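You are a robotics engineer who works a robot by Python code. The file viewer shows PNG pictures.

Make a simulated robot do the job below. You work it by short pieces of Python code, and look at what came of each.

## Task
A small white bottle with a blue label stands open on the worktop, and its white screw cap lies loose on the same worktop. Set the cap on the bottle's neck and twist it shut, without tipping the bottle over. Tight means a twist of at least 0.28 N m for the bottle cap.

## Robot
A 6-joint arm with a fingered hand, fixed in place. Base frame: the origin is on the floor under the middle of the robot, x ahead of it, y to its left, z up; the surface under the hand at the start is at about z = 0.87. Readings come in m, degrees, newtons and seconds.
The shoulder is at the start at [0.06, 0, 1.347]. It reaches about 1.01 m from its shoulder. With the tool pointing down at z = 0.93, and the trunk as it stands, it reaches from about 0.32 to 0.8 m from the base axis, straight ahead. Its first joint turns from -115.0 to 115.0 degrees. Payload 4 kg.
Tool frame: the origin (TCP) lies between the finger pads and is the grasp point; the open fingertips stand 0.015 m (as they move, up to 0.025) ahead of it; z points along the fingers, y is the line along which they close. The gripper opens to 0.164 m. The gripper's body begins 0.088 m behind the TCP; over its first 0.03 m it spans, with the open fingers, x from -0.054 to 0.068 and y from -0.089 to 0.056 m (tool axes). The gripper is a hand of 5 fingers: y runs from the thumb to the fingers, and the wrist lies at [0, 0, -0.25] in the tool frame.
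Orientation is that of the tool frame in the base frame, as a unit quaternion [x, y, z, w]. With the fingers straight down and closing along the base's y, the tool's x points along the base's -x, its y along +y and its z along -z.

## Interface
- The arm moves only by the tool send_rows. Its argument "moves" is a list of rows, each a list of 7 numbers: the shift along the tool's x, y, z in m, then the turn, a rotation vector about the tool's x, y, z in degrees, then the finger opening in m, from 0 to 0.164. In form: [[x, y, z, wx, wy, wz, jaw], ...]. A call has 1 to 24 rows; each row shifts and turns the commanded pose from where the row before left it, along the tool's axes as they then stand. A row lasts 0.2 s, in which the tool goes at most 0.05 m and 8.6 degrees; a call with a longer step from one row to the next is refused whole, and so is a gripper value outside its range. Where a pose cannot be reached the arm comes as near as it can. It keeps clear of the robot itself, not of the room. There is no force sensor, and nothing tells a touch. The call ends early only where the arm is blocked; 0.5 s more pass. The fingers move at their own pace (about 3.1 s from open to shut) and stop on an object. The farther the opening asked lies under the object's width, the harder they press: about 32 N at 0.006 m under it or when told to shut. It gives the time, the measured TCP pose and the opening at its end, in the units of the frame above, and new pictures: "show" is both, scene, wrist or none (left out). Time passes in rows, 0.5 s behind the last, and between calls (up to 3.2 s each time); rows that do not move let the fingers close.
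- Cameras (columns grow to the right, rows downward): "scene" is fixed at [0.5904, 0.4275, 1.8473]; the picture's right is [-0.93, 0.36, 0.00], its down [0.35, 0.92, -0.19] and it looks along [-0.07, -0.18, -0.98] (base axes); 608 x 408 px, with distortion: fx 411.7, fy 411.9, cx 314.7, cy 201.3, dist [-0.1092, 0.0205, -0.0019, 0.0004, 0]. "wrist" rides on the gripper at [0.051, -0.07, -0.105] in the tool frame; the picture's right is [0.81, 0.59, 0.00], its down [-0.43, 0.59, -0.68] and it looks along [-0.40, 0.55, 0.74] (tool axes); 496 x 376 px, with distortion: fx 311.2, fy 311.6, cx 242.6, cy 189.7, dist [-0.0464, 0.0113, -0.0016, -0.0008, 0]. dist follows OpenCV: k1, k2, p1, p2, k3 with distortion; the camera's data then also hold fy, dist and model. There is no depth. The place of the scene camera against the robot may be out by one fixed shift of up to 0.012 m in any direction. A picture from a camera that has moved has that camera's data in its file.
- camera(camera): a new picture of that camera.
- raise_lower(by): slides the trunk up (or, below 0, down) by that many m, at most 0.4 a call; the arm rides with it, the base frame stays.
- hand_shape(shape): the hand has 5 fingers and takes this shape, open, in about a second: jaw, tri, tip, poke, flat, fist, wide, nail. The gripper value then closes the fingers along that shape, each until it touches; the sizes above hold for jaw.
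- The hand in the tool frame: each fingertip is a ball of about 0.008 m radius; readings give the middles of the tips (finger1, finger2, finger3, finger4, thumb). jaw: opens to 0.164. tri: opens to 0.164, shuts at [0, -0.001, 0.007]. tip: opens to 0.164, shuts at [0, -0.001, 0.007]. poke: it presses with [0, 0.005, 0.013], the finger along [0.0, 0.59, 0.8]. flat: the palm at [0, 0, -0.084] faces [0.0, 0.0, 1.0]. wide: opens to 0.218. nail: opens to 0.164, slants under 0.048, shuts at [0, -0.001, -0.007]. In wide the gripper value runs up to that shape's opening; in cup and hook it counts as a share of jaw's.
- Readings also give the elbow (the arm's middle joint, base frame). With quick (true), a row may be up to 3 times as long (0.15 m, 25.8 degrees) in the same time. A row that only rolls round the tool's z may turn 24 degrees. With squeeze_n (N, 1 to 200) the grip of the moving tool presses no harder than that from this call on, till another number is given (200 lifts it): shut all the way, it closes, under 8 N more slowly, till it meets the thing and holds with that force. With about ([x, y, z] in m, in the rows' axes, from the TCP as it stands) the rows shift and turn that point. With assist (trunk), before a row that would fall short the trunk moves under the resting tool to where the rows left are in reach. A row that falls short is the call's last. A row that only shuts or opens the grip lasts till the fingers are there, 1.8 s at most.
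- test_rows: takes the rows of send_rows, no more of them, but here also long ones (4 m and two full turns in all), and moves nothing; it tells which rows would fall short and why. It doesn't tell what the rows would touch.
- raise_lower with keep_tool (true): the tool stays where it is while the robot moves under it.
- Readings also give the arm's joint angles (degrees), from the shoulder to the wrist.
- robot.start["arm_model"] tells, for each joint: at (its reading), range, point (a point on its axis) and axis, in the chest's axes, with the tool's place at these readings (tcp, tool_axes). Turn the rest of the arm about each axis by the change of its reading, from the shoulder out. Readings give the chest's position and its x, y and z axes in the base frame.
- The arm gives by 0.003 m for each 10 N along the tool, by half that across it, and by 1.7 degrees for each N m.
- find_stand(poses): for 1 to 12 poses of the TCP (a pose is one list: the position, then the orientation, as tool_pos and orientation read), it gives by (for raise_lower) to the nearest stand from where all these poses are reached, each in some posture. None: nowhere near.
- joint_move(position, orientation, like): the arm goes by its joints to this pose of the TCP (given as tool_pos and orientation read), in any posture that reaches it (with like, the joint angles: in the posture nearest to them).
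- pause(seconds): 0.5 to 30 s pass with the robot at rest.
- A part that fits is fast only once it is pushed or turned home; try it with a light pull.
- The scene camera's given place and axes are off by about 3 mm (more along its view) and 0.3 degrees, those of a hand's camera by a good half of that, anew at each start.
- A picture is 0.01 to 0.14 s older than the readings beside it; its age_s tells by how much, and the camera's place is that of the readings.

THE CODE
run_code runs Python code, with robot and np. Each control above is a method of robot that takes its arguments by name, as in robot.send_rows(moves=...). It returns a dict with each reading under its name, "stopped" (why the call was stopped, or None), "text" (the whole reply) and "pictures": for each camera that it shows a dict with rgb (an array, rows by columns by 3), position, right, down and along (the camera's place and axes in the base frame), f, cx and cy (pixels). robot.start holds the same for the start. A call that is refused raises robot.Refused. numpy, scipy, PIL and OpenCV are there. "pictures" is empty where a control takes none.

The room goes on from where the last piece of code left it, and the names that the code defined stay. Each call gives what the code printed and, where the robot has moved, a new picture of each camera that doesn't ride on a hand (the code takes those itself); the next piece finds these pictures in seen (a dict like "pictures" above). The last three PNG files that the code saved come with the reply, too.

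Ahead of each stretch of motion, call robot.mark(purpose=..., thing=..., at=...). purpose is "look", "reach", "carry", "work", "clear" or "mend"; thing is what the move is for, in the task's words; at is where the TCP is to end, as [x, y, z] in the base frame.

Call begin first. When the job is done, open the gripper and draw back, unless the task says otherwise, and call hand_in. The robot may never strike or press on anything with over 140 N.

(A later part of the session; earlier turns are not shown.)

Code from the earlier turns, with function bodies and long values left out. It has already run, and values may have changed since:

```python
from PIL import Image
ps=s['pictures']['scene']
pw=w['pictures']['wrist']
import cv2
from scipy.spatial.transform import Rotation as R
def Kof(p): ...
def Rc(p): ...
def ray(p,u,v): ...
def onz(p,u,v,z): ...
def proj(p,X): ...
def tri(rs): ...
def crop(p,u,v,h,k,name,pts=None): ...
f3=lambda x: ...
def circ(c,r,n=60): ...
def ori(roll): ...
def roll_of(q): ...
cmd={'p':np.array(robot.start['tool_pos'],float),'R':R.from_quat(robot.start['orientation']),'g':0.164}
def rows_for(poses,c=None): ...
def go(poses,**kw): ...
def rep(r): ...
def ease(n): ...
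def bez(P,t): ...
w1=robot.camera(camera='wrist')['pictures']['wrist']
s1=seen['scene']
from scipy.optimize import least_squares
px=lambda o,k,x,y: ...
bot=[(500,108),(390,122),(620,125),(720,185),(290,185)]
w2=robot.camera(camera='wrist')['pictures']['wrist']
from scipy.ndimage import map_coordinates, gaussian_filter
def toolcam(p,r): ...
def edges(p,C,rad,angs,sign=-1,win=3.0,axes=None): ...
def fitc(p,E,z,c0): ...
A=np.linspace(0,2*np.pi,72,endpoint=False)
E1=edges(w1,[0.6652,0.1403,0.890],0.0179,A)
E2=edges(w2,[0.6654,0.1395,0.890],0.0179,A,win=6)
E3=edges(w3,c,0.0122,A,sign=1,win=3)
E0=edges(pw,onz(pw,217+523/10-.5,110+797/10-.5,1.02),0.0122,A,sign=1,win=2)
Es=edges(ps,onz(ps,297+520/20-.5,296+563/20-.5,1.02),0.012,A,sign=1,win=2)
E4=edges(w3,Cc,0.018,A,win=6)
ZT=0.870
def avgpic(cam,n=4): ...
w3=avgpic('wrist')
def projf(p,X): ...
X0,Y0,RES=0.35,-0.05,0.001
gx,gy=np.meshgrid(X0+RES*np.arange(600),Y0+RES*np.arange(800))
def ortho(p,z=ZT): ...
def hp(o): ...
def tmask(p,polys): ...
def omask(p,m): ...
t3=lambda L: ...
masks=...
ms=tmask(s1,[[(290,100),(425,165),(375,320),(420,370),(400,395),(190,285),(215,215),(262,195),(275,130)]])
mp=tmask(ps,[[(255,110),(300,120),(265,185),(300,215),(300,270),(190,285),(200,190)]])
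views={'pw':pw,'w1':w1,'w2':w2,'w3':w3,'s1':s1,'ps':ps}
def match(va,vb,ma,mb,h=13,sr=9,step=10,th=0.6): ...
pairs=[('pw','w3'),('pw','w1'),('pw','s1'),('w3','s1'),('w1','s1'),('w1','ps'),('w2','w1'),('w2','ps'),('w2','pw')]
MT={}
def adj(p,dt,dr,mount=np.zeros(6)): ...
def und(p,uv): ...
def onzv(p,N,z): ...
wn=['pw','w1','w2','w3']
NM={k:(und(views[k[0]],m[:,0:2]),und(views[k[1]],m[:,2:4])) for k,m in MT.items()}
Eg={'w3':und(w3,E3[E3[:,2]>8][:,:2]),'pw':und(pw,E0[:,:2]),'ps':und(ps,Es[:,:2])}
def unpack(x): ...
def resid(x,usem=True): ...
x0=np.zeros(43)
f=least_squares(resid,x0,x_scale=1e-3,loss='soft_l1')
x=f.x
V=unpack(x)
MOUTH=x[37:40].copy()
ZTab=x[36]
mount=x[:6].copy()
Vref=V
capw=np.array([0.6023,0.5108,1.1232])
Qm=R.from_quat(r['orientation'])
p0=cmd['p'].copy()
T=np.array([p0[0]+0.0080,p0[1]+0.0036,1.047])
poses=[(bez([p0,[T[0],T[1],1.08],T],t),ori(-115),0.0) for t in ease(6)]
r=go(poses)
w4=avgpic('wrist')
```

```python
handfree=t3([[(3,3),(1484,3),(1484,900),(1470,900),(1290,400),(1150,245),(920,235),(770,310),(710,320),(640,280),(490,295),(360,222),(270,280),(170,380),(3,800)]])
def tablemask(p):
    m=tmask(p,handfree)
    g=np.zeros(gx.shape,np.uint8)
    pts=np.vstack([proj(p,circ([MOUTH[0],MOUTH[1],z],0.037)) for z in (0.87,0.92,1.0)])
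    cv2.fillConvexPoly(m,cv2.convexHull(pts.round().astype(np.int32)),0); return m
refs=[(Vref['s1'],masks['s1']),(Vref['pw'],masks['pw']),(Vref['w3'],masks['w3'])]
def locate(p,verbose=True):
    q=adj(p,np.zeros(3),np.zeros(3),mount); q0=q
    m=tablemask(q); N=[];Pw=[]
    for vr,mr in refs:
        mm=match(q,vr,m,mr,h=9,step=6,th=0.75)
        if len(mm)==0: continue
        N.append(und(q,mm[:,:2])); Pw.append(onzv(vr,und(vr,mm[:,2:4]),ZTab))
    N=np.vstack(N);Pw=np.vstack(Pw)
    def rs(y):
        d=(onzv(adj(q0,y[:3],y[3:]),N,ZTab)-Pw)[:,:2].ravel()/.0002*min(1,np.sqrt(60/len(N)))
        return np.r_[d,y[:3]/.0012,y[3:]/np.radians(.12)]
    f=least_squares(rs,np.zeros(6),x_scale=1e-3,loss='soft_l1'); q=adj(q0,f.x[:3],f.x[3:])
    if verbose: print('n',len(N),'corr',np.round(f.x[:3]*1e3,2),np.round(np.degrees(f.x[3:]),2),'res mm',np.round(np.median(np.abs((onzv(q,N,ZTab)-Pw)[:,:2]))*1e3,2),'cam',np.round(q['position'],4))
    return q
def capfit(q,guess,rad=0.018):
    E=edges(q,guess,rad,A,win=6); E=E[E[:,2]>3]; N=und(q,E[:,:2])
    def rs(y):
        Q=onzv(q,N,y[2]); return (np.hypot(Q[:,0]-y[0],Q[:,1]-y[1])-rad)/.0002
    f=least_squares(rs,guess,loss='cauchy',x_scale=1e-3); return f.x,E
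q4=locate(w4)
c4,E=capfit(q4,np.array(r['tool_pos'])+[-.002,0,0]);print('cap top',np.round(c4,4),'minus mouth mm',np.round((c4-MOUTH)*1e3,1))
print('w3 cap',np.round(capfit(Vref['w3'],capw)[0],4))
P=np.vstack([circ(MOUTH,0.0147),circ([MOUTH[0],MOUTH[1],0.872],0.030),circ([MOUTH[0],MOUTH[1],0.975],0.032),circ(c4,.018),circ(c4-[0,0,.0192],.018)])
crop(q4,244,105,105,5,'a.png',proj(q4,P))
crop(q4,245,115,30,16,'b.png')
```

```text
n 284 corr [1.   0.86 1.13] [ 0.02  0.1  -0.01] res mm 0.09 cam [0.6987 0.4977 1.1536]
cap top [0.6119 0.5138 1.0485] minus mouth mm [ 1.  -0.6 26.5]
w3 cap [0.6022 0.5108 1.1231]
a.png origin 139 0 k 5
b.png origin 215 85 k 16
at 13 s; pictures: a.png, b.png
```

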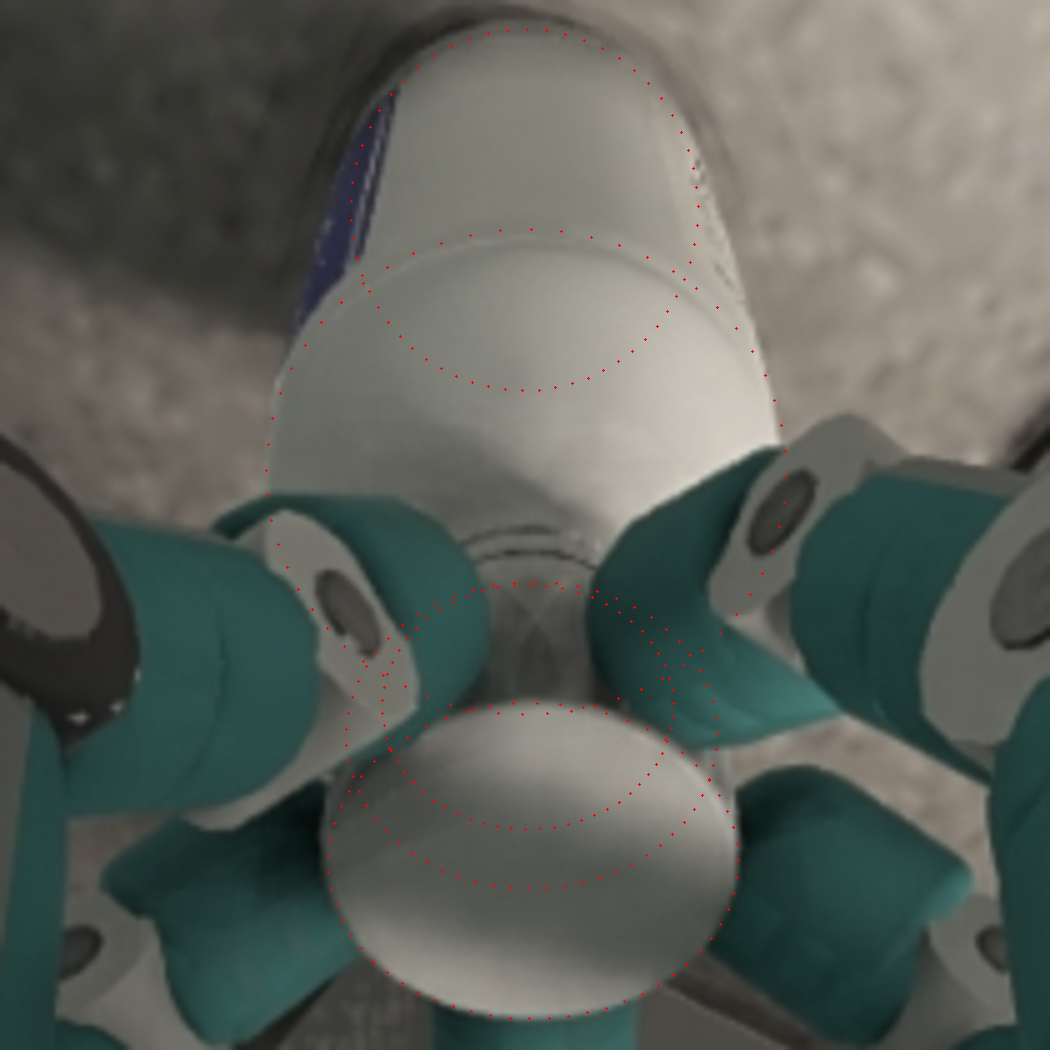

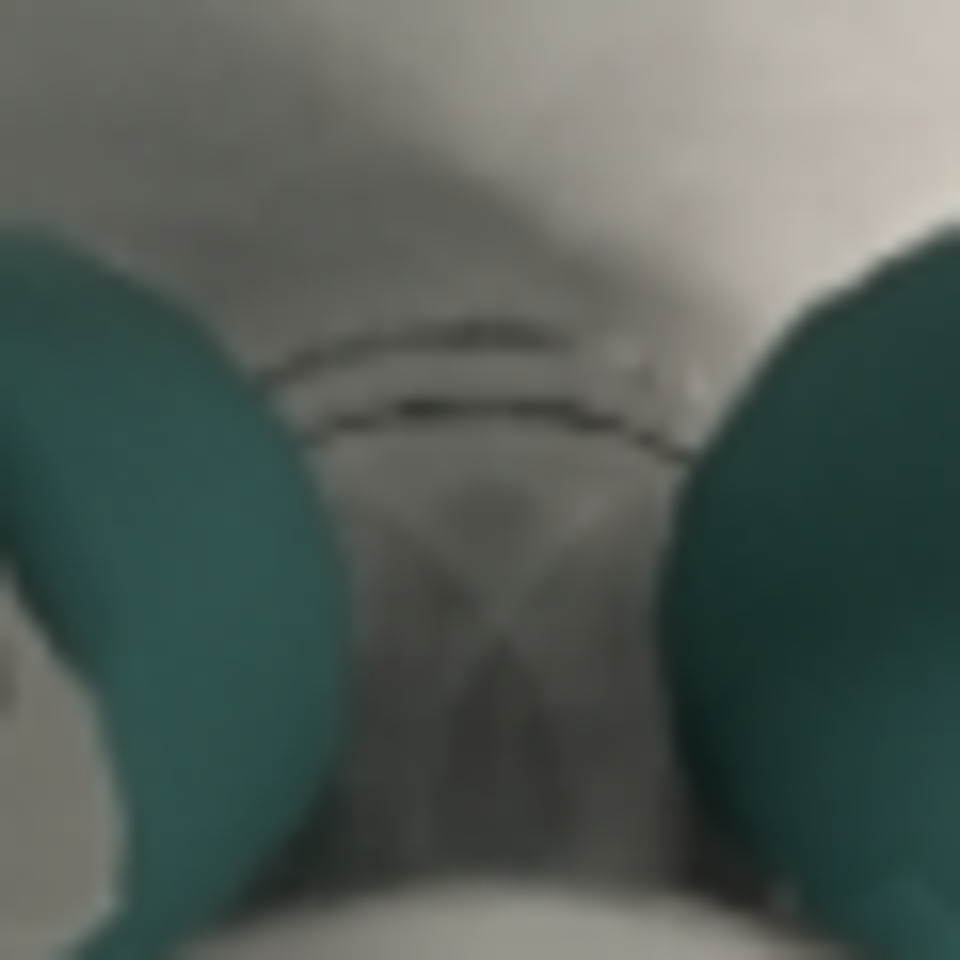

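```python
def look(r,name='w.png'):
    w=avgpic('wrist',3); q=locate(w)
    c,E=capfit(q,np.array(r['tool_pos'])+R.from_quat(r['orientation']).apply([-.001,.0015,.0005]))
    print('cap top',np.round(c,4),'minus mouth mm',np.round((c-MOUTH)*1e3,1),'cam z - cmd z - .105 mm',round((q['position'][2]-cmd['p'][2]-.105)*1e3,1),'tips',r['fingertips'])
    P=np.vstack([circ([MOUTH[0],MOUTH[1],0.872],0.031),circ([MOUTH[0],MOUTH[1],0.977],0.032),circ(c,.018)])
    crop(q,244,105,105,5,name,proj(q,P)); return q,c
p0=cmd['p'].copy();T=np.array([p0[0]-0.0008,p0[1]+0.0006,1.033])
poses=[([T[0],T[1],z],ori(-115),0.0) for z in (1.044,1.040,1.036,1.033)]
r=go(poses);q5,c5=look(r)
```

```text
t 14.3 stop None pos [0.6131, 0.5154, 1.0393] err mm [-0.5 -0.3  6.3] rot err [-0.06 -0.1   0.25] roll -114.75 gap 0.0317 J [-42.8, 80.3, 0.0, 26.1, 0.2, 73.4, -162.0]
n 242 corr [ 0.53 -0.1   0.99] [-0.   -0.03 -0.01] res mm 0.09 cam [0.6981 0.4987 1.1441]
cap top [0.6134 0.515  1.0411] minus mouth mm [ 2.5  0.6 19.1] cam z - cmd z - .105 mm 6.1 tips [[0.02, -0.0066, 0.0064], [0.0133, 0.0185, 0.0053], [-0.0125, 0.0182, 0.0051], [-0.0205, -0.0072, 0.0063], [-0.0002, -0.0213, 0.0045]]
w.png origin 139 0 k 5
at 14 s; pictures: scene, w.png
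```

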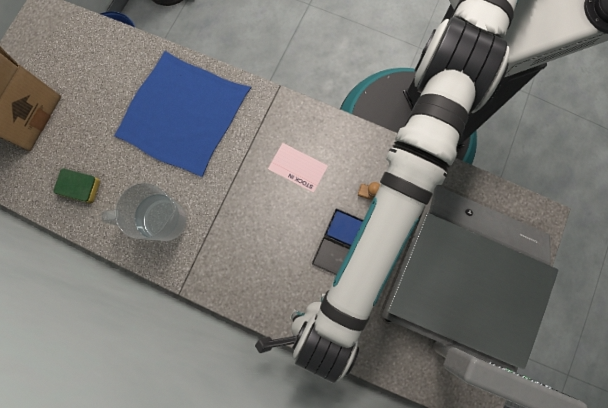

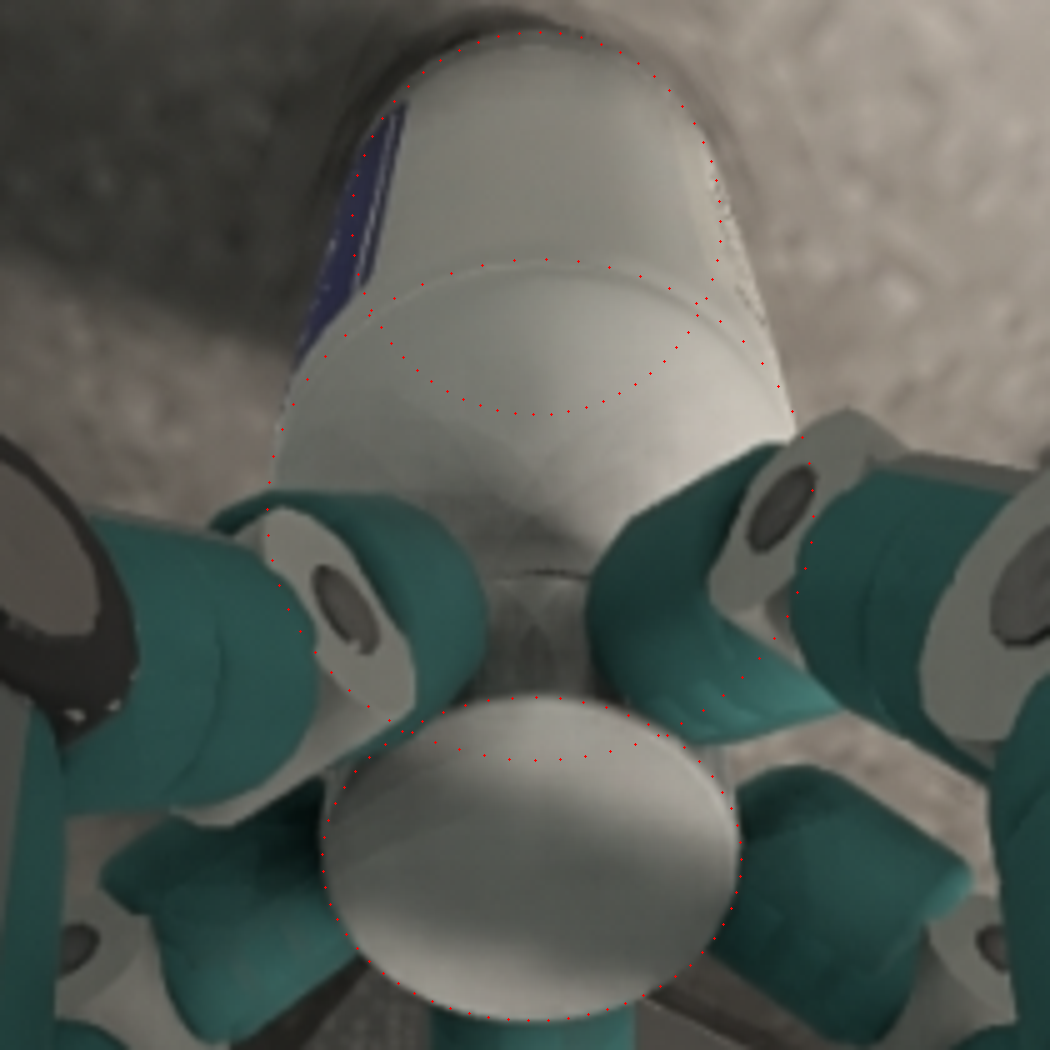

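```python
def enh(q,name,u=245,v=155,h=56,k=9,pts=None):
    qq=dict(q); g=q['rgb'].astype(float); qq['rgb']=np.clip((g/255)**0.7*330-40,0,255).astype(np.uint8); crop(qq,u,v,h,k,name,pts)
def prof(q,u0,u1,v0,v1): 
    g=q['rgb'].astype(float)[v0:v1,u0:u1,0].mean(1); return np.round(g).astype(int)
for n,q in (('w2',Vref['w2']),('w3',Vref['w3']),('q4',q4),('q5',q5)):
    print(n,'near',prof(q,243,249,108,146)); print('   far',prof(q,241,249,197,209))
def fit5(q,guess,rad=0.018):
    E=edges(q,guess,rad,A,win=5); c=proj(q,guess)[0]
    ang=np.degrees(np.arctan2(E[:,1]-c[1],E[:,0]-c[0]))
    keep=((ang>-5)|(ang<-175)|((ang<-55)&(ang>-125)))&(E[:,2]>3)
    E=E[keep]; N=und(q,E[:,:2]); D=N@Rc(q).T; o=q['position']
    def rs(y):
        n=np.array([y[3],y[4],1]);n/=np.linalg.norm(n); t=((y[:3]-o)@n)/(D@n); Q=o+D*t[:,None]
        return (np.linalg.norm(Q-y[:3],axis=1)-rad)/.0001
    f=least_squares(rs,np.r_[guess,0,0],loss='soft_l1',x_scale=[1e-3]*3+[.02]*2); return f.x,E,np.std(f.fun)*.1
for n,q,g in (('w1',Vref['w1'],[.667,.1423,.8888]),('w2',Vref['w2'],[.6649,.1392,.8888]),('w3',Vref['w3'],capw),('q4',q4,c4),('q5',q5,c5)):
    y,E,s_=fit5(q,np.array(g));print(n,np.round(y[:3],4),'tilt deg',np.round(np.degrees(y[3:]),1),'rms',round(s_,2),'rel mouth',np.round((y[:3]-MOUTH)*1e3,1))
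    if n=='q4': enh(q,'a.png',pts=E[:,:2])
    if n=='q5': enh(q,'b.png',pts=E[:,:2])
```

```text
w2 near [36 34 33 32 30 28 28 29 30 32 36 38 40 41 42 41 40 40 40 41 42 42 42 43
 44 44 44 45 48 55 63 68 71 72 74 75 74 75]
   far [113 112 110 107  86  44  35  35  36  36  37  39]
w3 near [126 126 128 128 124 120 112  96  84  82  82  81  80  76  74  75  74  70
  65  62  59  56  55  55  56  56  56  58  57  56  58  74 104 131 145 148
 149 149]
   far [136 141 146 151 156 153 110  58  45  45  46  48]
q4 near [104  96  69  89 102  99  96  90  84  82  83  83  82  77  73  74  73  70
  64  60  58  55  53  53  54  55  55  56  55  56  58  73 104 130 146 148
 149 149]
   far [141 145 148 151 154 151 110  59  46  46  47  49]
q5 near [ 70  75  78  80  82  80  62  79  87  86  86  84  82  77  74  72  71  66
  61  57  54  54  53  54  55  55  56  56  57  59  76 111 137 148 148 148
 149 150]
   far [135 140 143 146 146 144 135  79  49  46  47  48]
w1 [0.667  0.1424 0.8888] tilt deg [-0.   0.3] rms 0.08 rel mouth [  56.2 -372.  -133.2]
w2 [0.6649 0.1397 0.8884] tilt deg [0.6 0.1] rms 0.15 rel mouth [  54.1 -374.7 -133.6]
w3 [0.6025 0.5108 1.1235] tilt deg [-0.1  0.6] rms 0.32 rel mouth [ -8.3  -3.6 101.4]
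q4 [0.612  0.5139 1.0486] tilt deg [0.  0.7] rms 0.14 rel mouth [ 1.2 -0.5 26.6]
a.png origin 189 99 k 9
q5 [0.6123 0.5152 1.0399] tilt deg [ 1.2 -0.3] rms 0.11 rel mouth [ 1.5  0.8 17.8]
b.png origin 189 99 k 9
at 14 s; pictures: a.png, b.png
```

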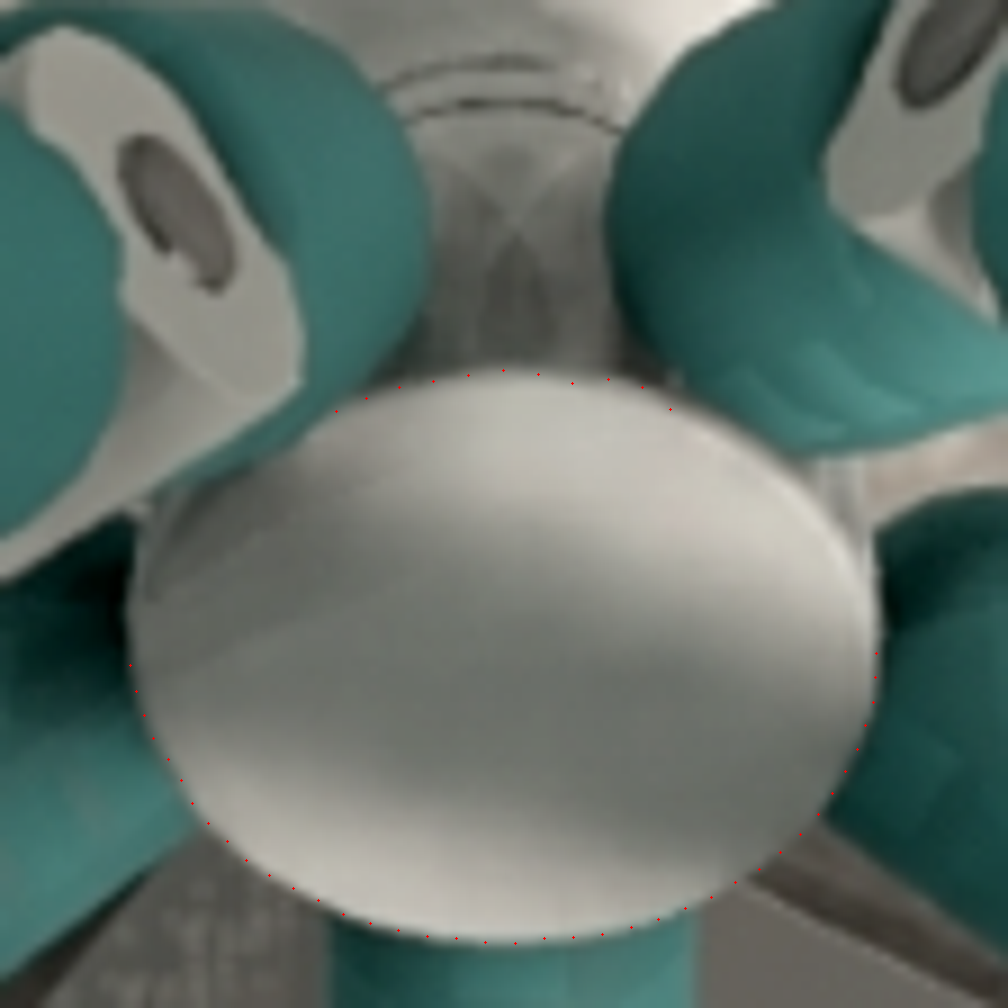

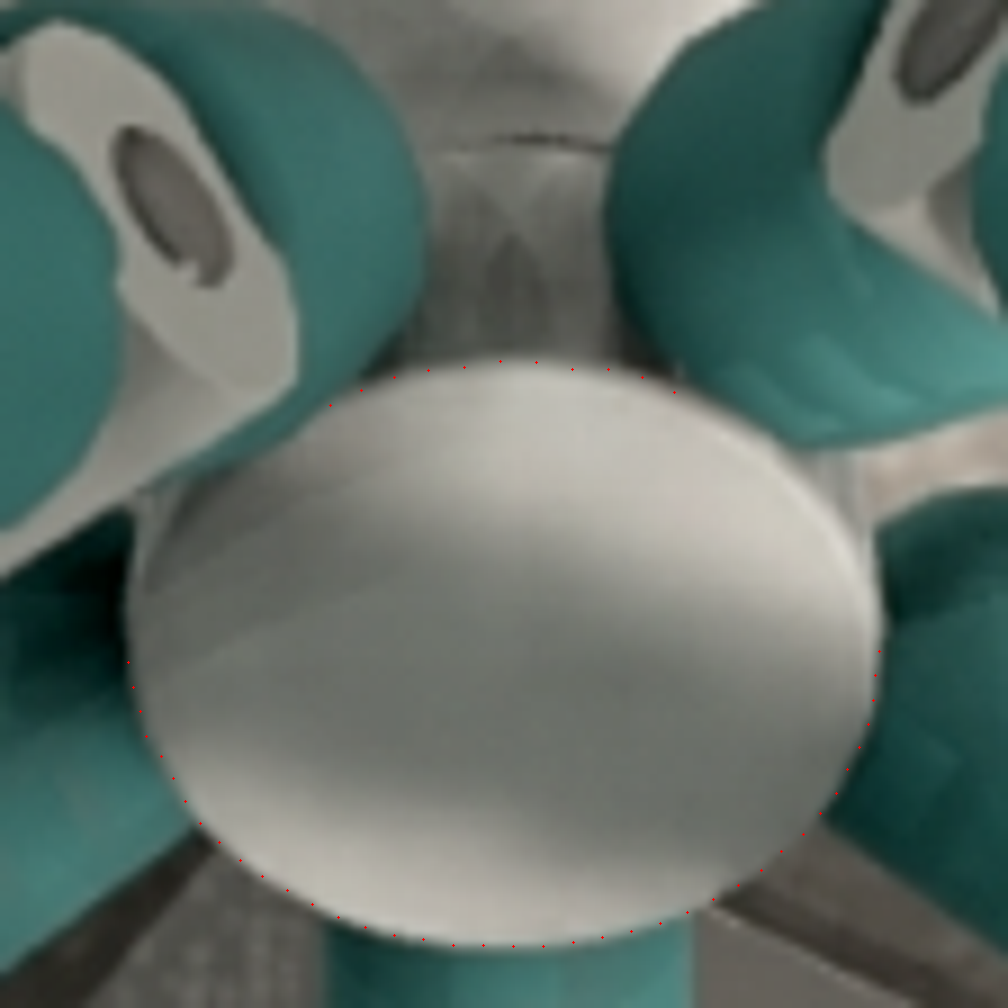

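```python
def rayz_at_r(q,u,v,rad,c=None):
    c=MOUTH if c is None else c
    o,d=ray(q,u,v); a=d[:2]@d[:2]; b=2*d[:2]@(o[:2]-c[:2]); cc=(o[:2]-c[:2])@(o[:2]-c[:2])-rad**2
    t=(-b-np.sqrt(b*b-4*a*cc))/(2*a); return o+t*d
for rad in (.0147,.016):
    print(rad,'q4 arcs',[round(rayz_at_r(q4,245,v,rad)[2],4) for v in (110,105.7)],'q5',round(rayz_at_r(q5,247,114,rad)[2],4),'w3',[round(rayz_at_r(Vref['w3'],235,v,rad)[2],4) for v in (45.2,42.0,39.3)])
def unwrap(q,c=None,rad=0.032,z0=.868,z1=.99):
    c=MOUTH if c is None else c
    az=np.radians(np.arange(-180,180,.5)); zz=np.arange(z1,z0,-.0004); AZ,ZZ=np.meshgrid(az,zz)
    X=np.stack([c[0]+rad*np.cos(AZ),c[1]+rad*np.sin(AZ),ZZ],-1); u,v=projf(q,X)
    vis=((q['position']-X)[...,:2]*np.stack([np.cos(AZ),np.sin(AZ)],-1)).sum(-1)>0
    im=cv2.remap(q['rgb'],u.astype(np.float32),v.astype(np.float32),cv2.INTER_CUBIC); im[~vis]=0; return im
Image.fromarray(np.vstack([unwrap(Vref['pw']),unwrap(q4),unwrap(q5)])).resize((1440,1830)).save('a.png')
def sil(q,z,side,rad=.032):
    o=q['position'];d=o[:2]-MOUTH[:2];az=np.arctan2(d[1],d[0])+side*np.arccos(rad/np.linalg.norm(d))
    rr=np.arange(.029,.035,.00005); X=np.c_[MOUTH[0]+rr*np.cos(az),MOUTH[1]+rr*np.sin(az),np.full(len(rr),z)]
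    uv=proj(q,X); g=map_coordinates(gaussian_filter(q['rgb'].astype(float)[...,1],.6),[uv[:,1],uv[:,0]],order=3); return round(rr[np.abs(np.gradient(g)).argmax()]*1e3,2)
for n,q in (('q4',q4),('q5',q5)):
    print(n,[[sil(q,z,s_) for z in (.885,.90,.92,.94,.96,.97,.975)] for s_ in (1,-1)])
    zz=np.arange(.972,.986,.0001);az=np.arctan2(*(q['position'][:2]-MOUTH[:2])[::-1])
    g=0
    for da in np.radians(np.arange(-20,21,2)):
        uv=proj(q,np.c_[np.full(len(zz),MOUTH[0]+.032*np.cos(az+da)),np.full(len(zz),MOUTH[1]+.032*np.sin(az+da)),zz]); g=g+map_coordinates(q['rgb'].astype(float)[...,1],[uv[:,1],uv[:,0]],order=3)
    g=g-np.polyval(np.polyfit(zz,g,1),zz);print('ring max/min z',zz[g[20:-20].argmax()+20],zz[g[20:-20].argmin()+20])
crop(Vref['w3'],237,55,28,18,'b.png')
```

```text
0.0147 q4 arcs [np.float64(1.0157), np.float64(1.0113)] q5 1.0114 w3 [np.float64(1.0228), np.float64(1.0166), np.float64(1.0111)]
0.016 q4 arcs [np.float64(1.0181), np.float64(1.0138)] q5 1.0137 w3 [np.float64(1.0269), np.float64(1.0208), np.float64(1.0154)]
q4 [[np.float64(29.0), np.float64(29.0), np.float64(31.85), np.float64(30.25), np.float64(32.3), np.float64(32.85), np.float64(31.4)], [np.float64(30.65), np.float64(31.75), np.float64(32.1), np.float64(32.1), np.float64(31.85), np.float64(31.75), np.float64(31.6)]]
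ring max/min z 0.9839999999999987 0.980399999999999
q5 [[np.float64(32.6), np.float64(31.4), np.float64(31.8), np.float64(30.1), np.float64(32.25), np.float64(32.8), np.float64(31.3)], [np.float64(32.0), np.float64(31.85), np.float64(32.05), np.float64(30.95), np.float64(31.85), np.float64(31.8), np.float64(31.25)]]
ring max/min z 0.9781999999999993 0.980799999999999
b.png origin 209 27 k 18
at 14 s; pictures: a.png, b.png
```

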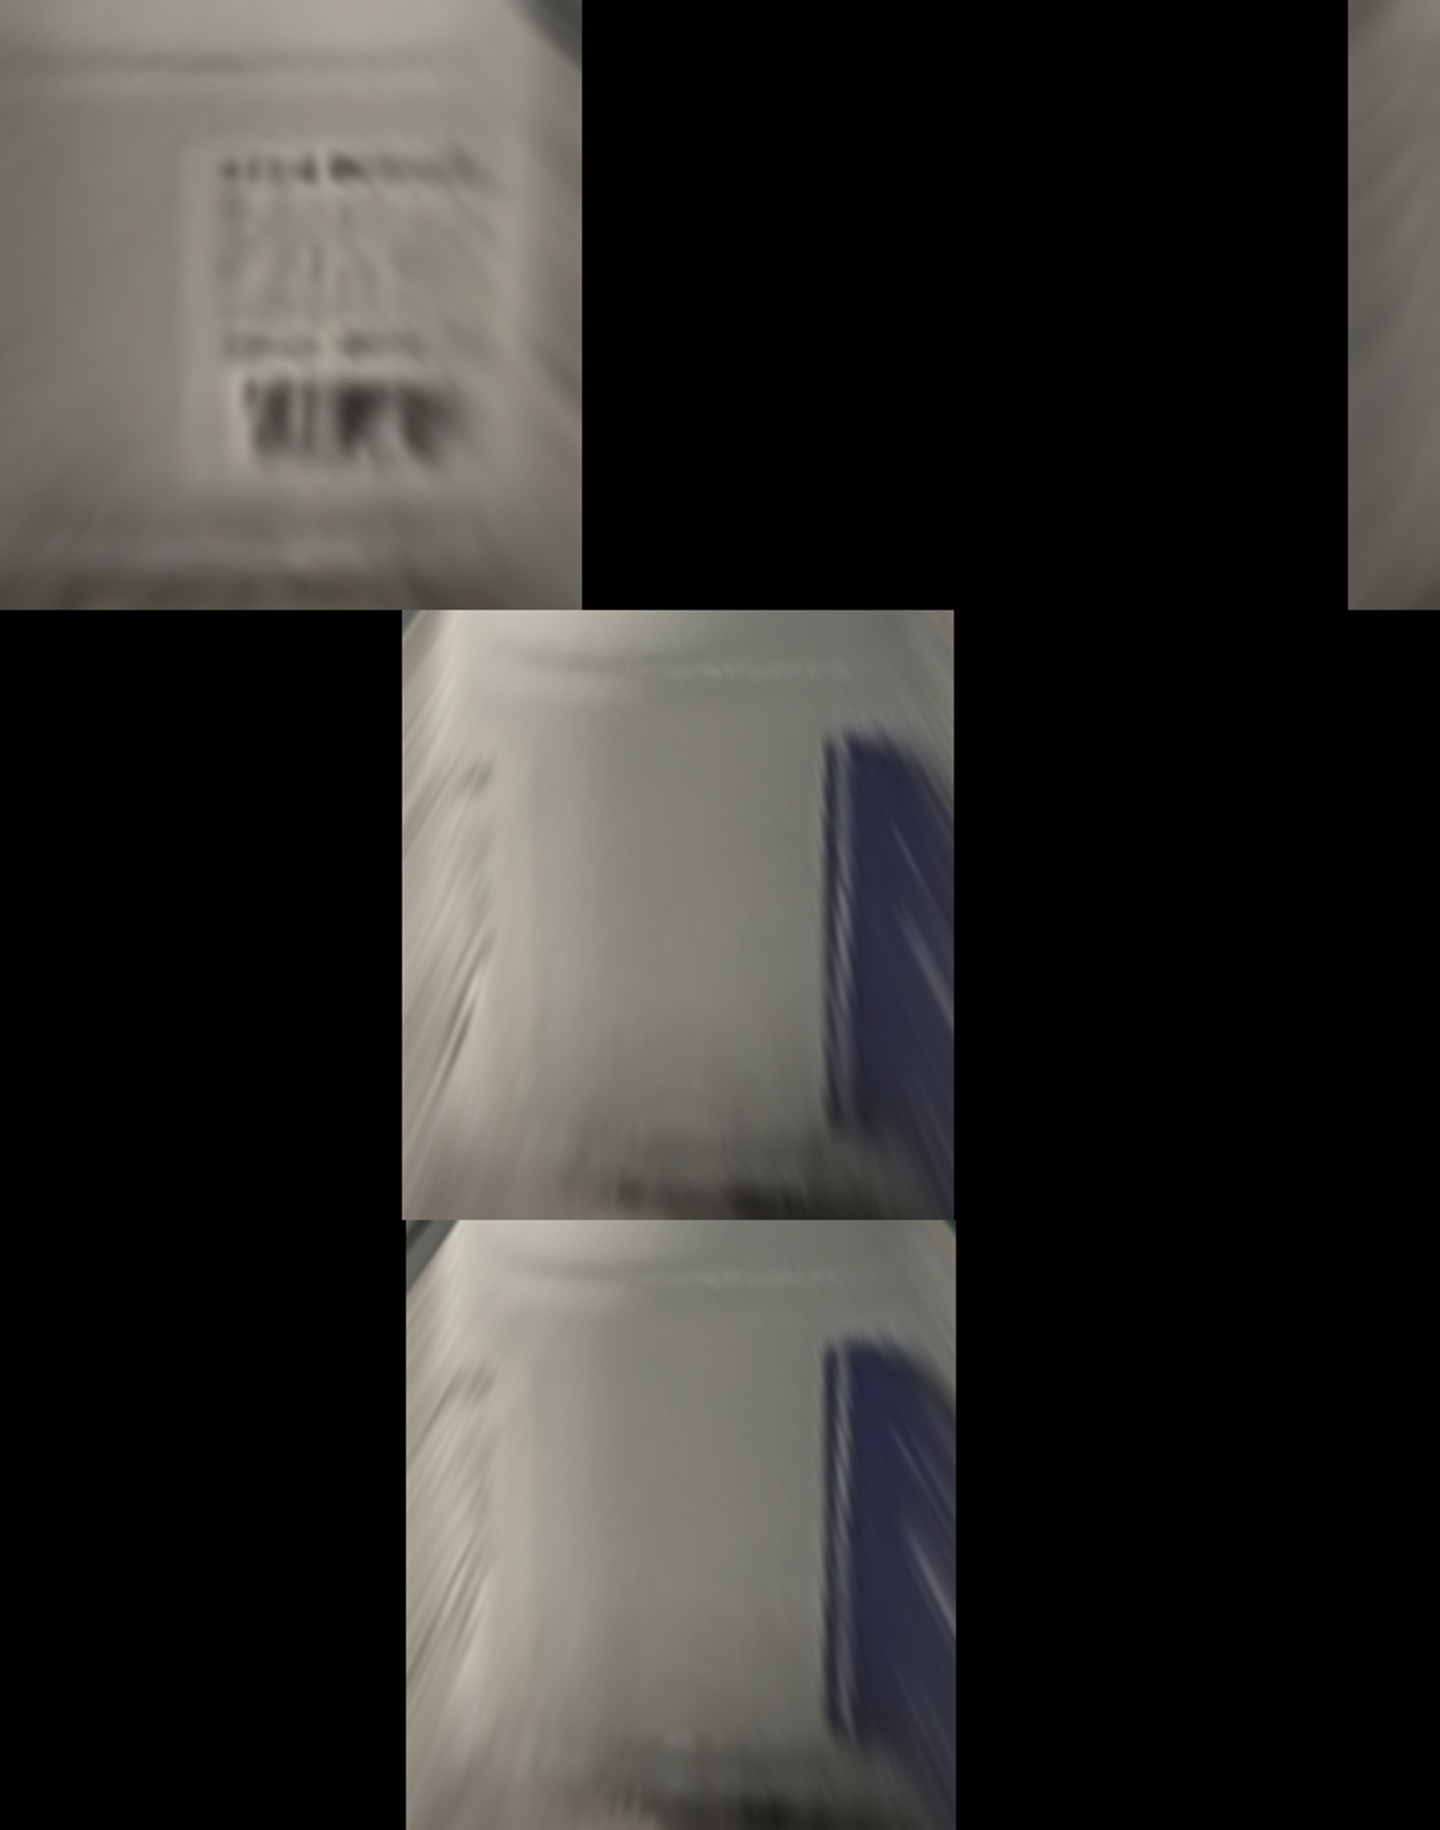

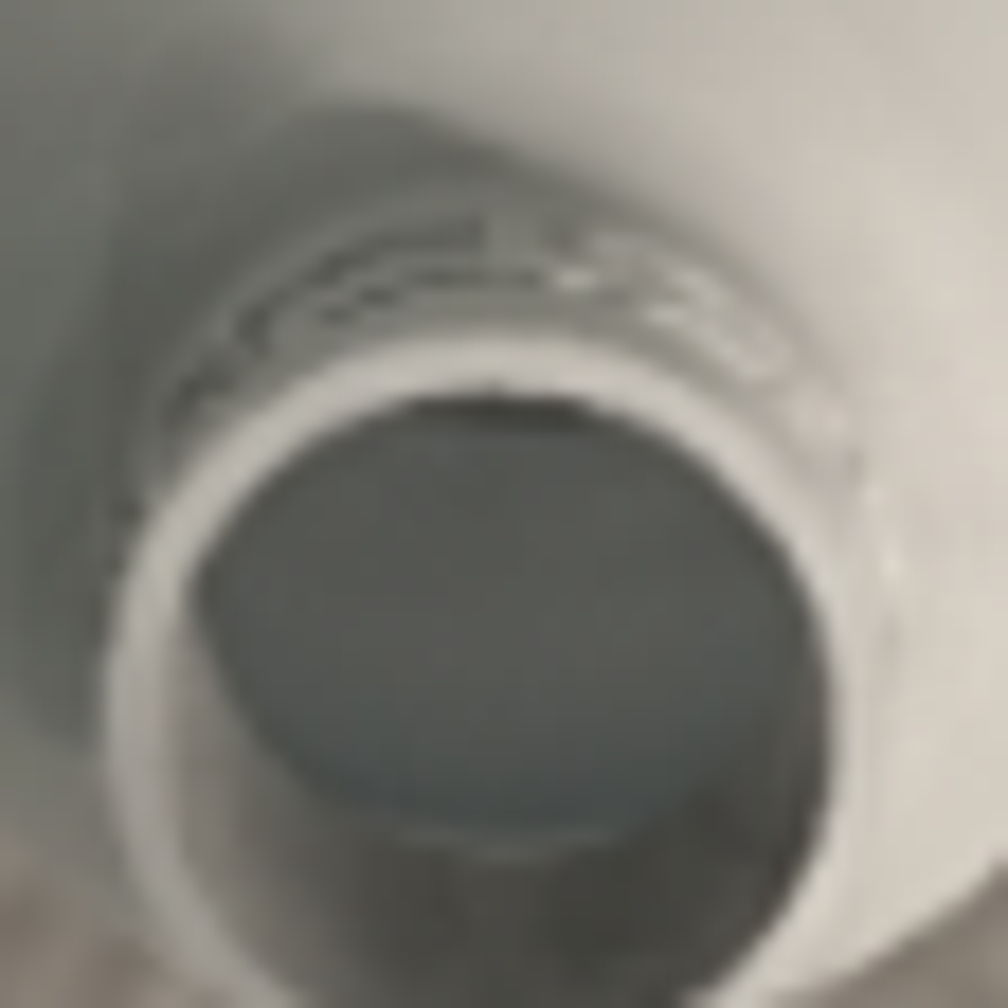

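```python
p0=cmd['p'].copy();T=np.array([p0[0]-0.0016,p0[1]-0.0004,1.035])
robot.mark(purpose='mend',thing='white screw cap',at=T.tolist())
poses=[([p0[0],p0[1],1.039],ori(-115),0.0),([p0[0]-.0008,p0[1]-.0002,1.042],ori(-115),0.0),([T[0],T[1],1.042],ori(-115),0.0)]+[([T[0],T[1],z],ori(-115),0.0) for z in (1.040,1.0375,1.035)]
r=go(poses);q6,c6=look(r)
y,E,s_=fit5(q6,c6);print(np.round(y[:3],4),'tilt deg',np.round(np.degrees(y[3:]),1),'rms',round(s_,2),'rel mouth',np.round((y[:3]-MOUTH)*1e3,1));enh(q6,'b.png',pts=E[:,:2])
```

```text
t 15.9 stop None pos [0.6116, 0.5154, 1.0352] err mm [-0.4  0.1  0.2] rot err [-0.19  0.12  0.25] roll -114.75 gap 0.0317 J [-42.9, 79.2, 0.0, 28.6, 0.1, 72.2, -161.9]
n 233 corr [-0.24  0.43  0.44] [ 0.06  0.02 -0.02] res mm 0.09 cam [0.6958 0.4982 1.1404]
cap top [0.6101 0.5142 1.0362] minus mouth mm [-0.7 -0.2 14.1] cam z - cmd z - .105 mm 0.4 tips [[0.02, -0.0066, 0.0064], [0.0133, 0.0185, 0.0053], [-0.0141, 0.0181, 0.0064], [-0.0205, -0.0072, 0.0063], [0.0007, -0.0213, 0.006]]
w.png origin 139 0 k 5
[0.6098 0.5142 1.0357] tilt deg [0.6 0. ] rms 0.32 rel mouth [-1.  -0.1 13.6]
b.png origin 189 99 k 9
at 16 s; pictures: scene, w.png, b.png
```

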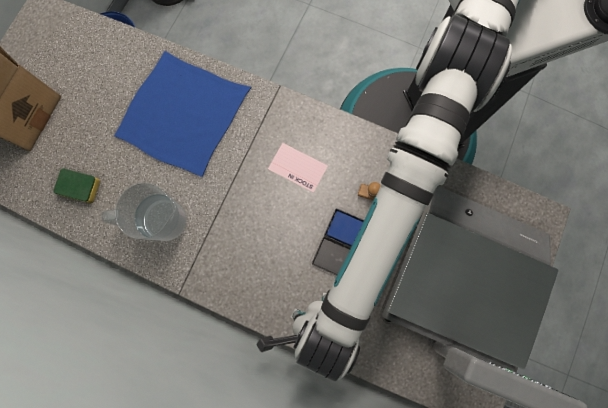

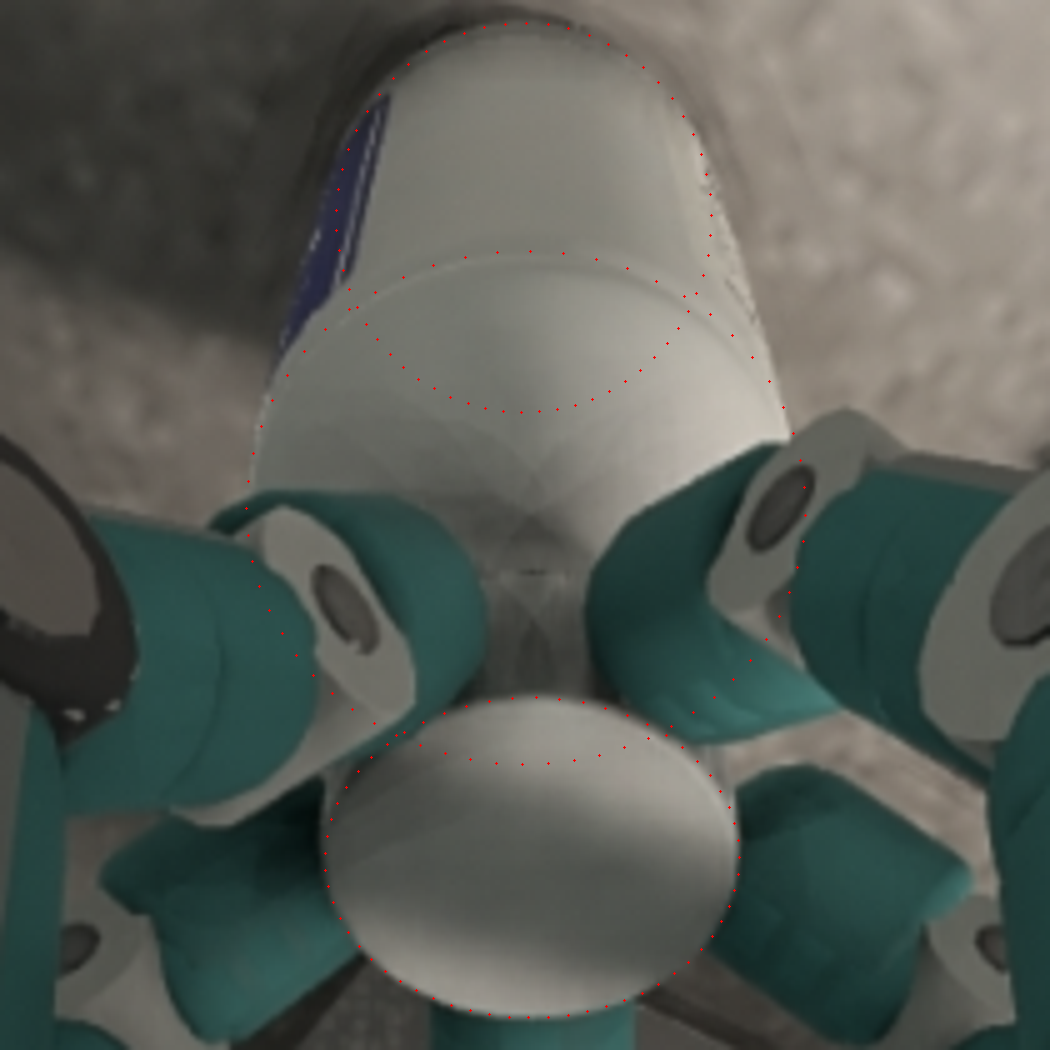

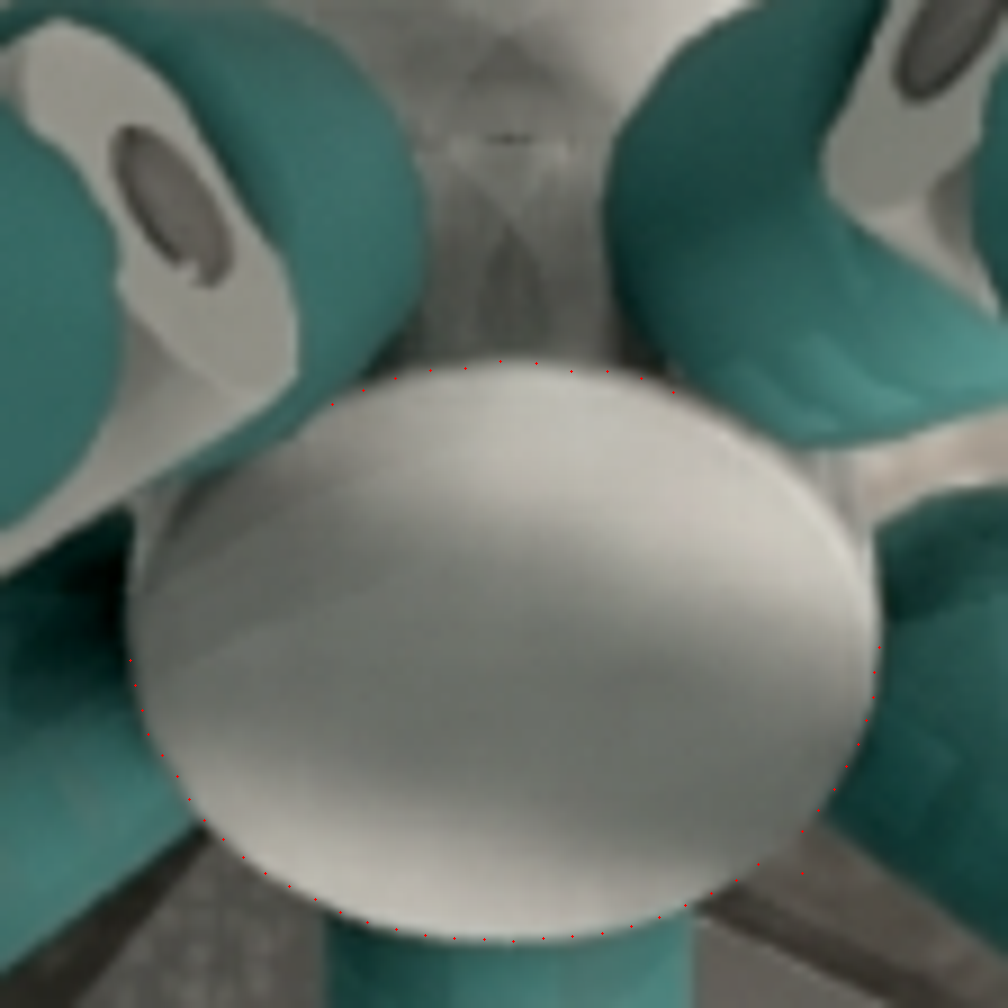

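```python
p0=cmd['p'].copy();T=np.array([p0[0]+0.0003,p0[1],1.025])
robot.mark(purpose='carry',thing='white screw cap',at=T.tolist())
poses=[([T[0],T[1],z],ori(-115),0.0) for z in (1.032,1.0285,1.026,1.025)]
r=go(poses);q7,c7=look(r)
def f5(q,c):
    y,E,s_=fit5(q,c);print(np.round(y[:3],4),'tilt deg',np.round(np.degrees(y[3:]),1),'rms',round(s_,2),'rel mouth',np.round((y[:3]-MOUTH)*1e3,1));return y
f5(q7,c7)
```

```text
t 17.0 stop None pos [0.6122, 0.5148, 1.0321] err mm [-0.1 -0.5  7.1] rot err [ 0.1  -0.06  0.25] roll -114.75 gap 0.0318 J [-42.9, 80.2, 0.0, 27.3, 0.1, 72.2, -161.9]
n 203 corr [ 0.46 -1.4   1.73] [0.16 0.   0.09] res mm 0.09 cam [0.6962 0.4981 1.1373]
cap top [0.6107 0.5146 1.0333] minus mouth mm [-0.1  0.3 11.2] cam z - cmd z - .105 mm 7.3 tips [[0.02, -0.0066, 0.0064], [0.0133, 0.0185, 0.0053], [-0.0133, 0.0182, 0.0052], [-0.0205, -0.0065, 0.0067], [0.0003, -0.0209, 0.0051]]
w.png origin 139 0 k 5
[0.6105 0.5147 1.033 ] tilt deg [ 0.1 -0.1] rms 0.12 rel mouth [-0.3  0.3 11. ]
at 17 s; pictures: scene, w.png
```

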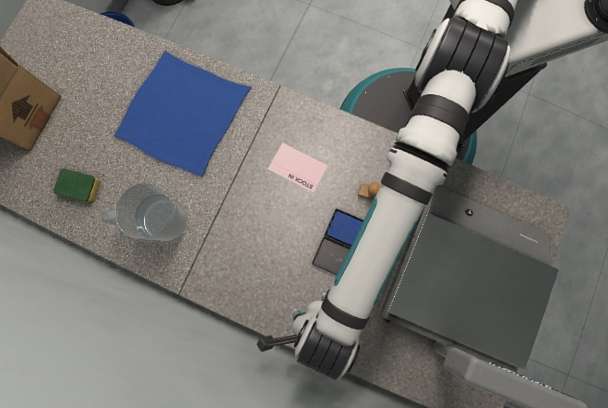

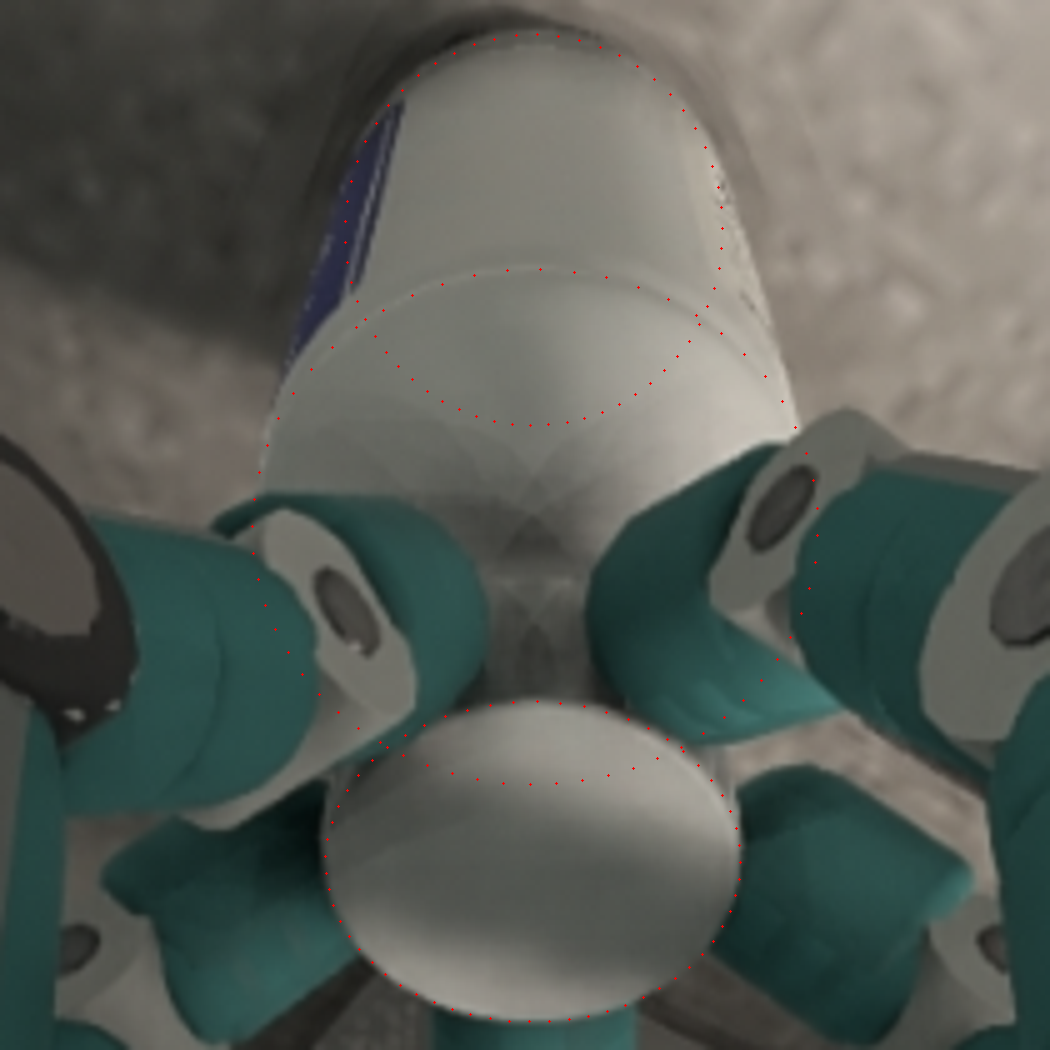

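```python
ecc=np.array([0,0.0009,0])
AX=(cmd['p']+cmd['R'].apply(ecc))[:2].copy()
def at(roll,z,g,e=None):
    e=ecc if e is None else e
    o=ori(roll).apply(e); return ([AX[0]-o[0],AX[1]-o[1],z],ori(roll),g)
def ramp(a,b,mx=8.4):
    n=int(np.ceil(abs(b-a)/mx))+1; w=np.ones(n); w[0]=w[-1]=0.5; return a+(b-a)*np.cumsum(w)/w.sum()
robot.mark(purpose='work',thing='white screw cap',at=[float(AX[0]),float(AX[1]),1.025])
r=go([at(a,1.025,0.0) for a in ramp(-115,5)]);q8,c8=look(r);f5(q8,c8)
Image.fromarray(np.vstack([unwrap(Vref['pw']),unwrap(q7),unwrap(q8)])).save('a.png')
```

```text
t 20.6 stop None pos [0.6114, 0.5143, 1.0305] err mm [-0.   0.3  5.5] rot err [-0.36 -0.44 -0.3 ] roll 4.7 gap 0.0318 J [-42.9, 79.1, 0.0, 29.5, 0.0, 70.8, -42.4]
n 739 corr [-0.04  0.11 -0.16] [0.03 0.02 0.  ] res mm 0.08 cam [0.5566 0.4481 1.135 ]
cap top [0.6133 0.5146 1.0323] minus mouth mm [ 2.4  0.3 10.3] cam z - cmd z - .105 mm 5.0 tips [[0.02, -0.0066, 0.0064], [0.0133, 0.0185, 0.0053], [-0.0133, 0.0182, 0.0052], [-0.0205, -0.0065, 0.0067], [0.0003, -0.0209, 0.0051]]
w.png origin 139 0 k 5
[0.6135 0.5149 1.0319] tilt deg [-0.3 -0.2] rms 0.31 rel mouth [2.7 0.6 9.8]
at 21 s; pictures: scene, w.png, a.png
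```

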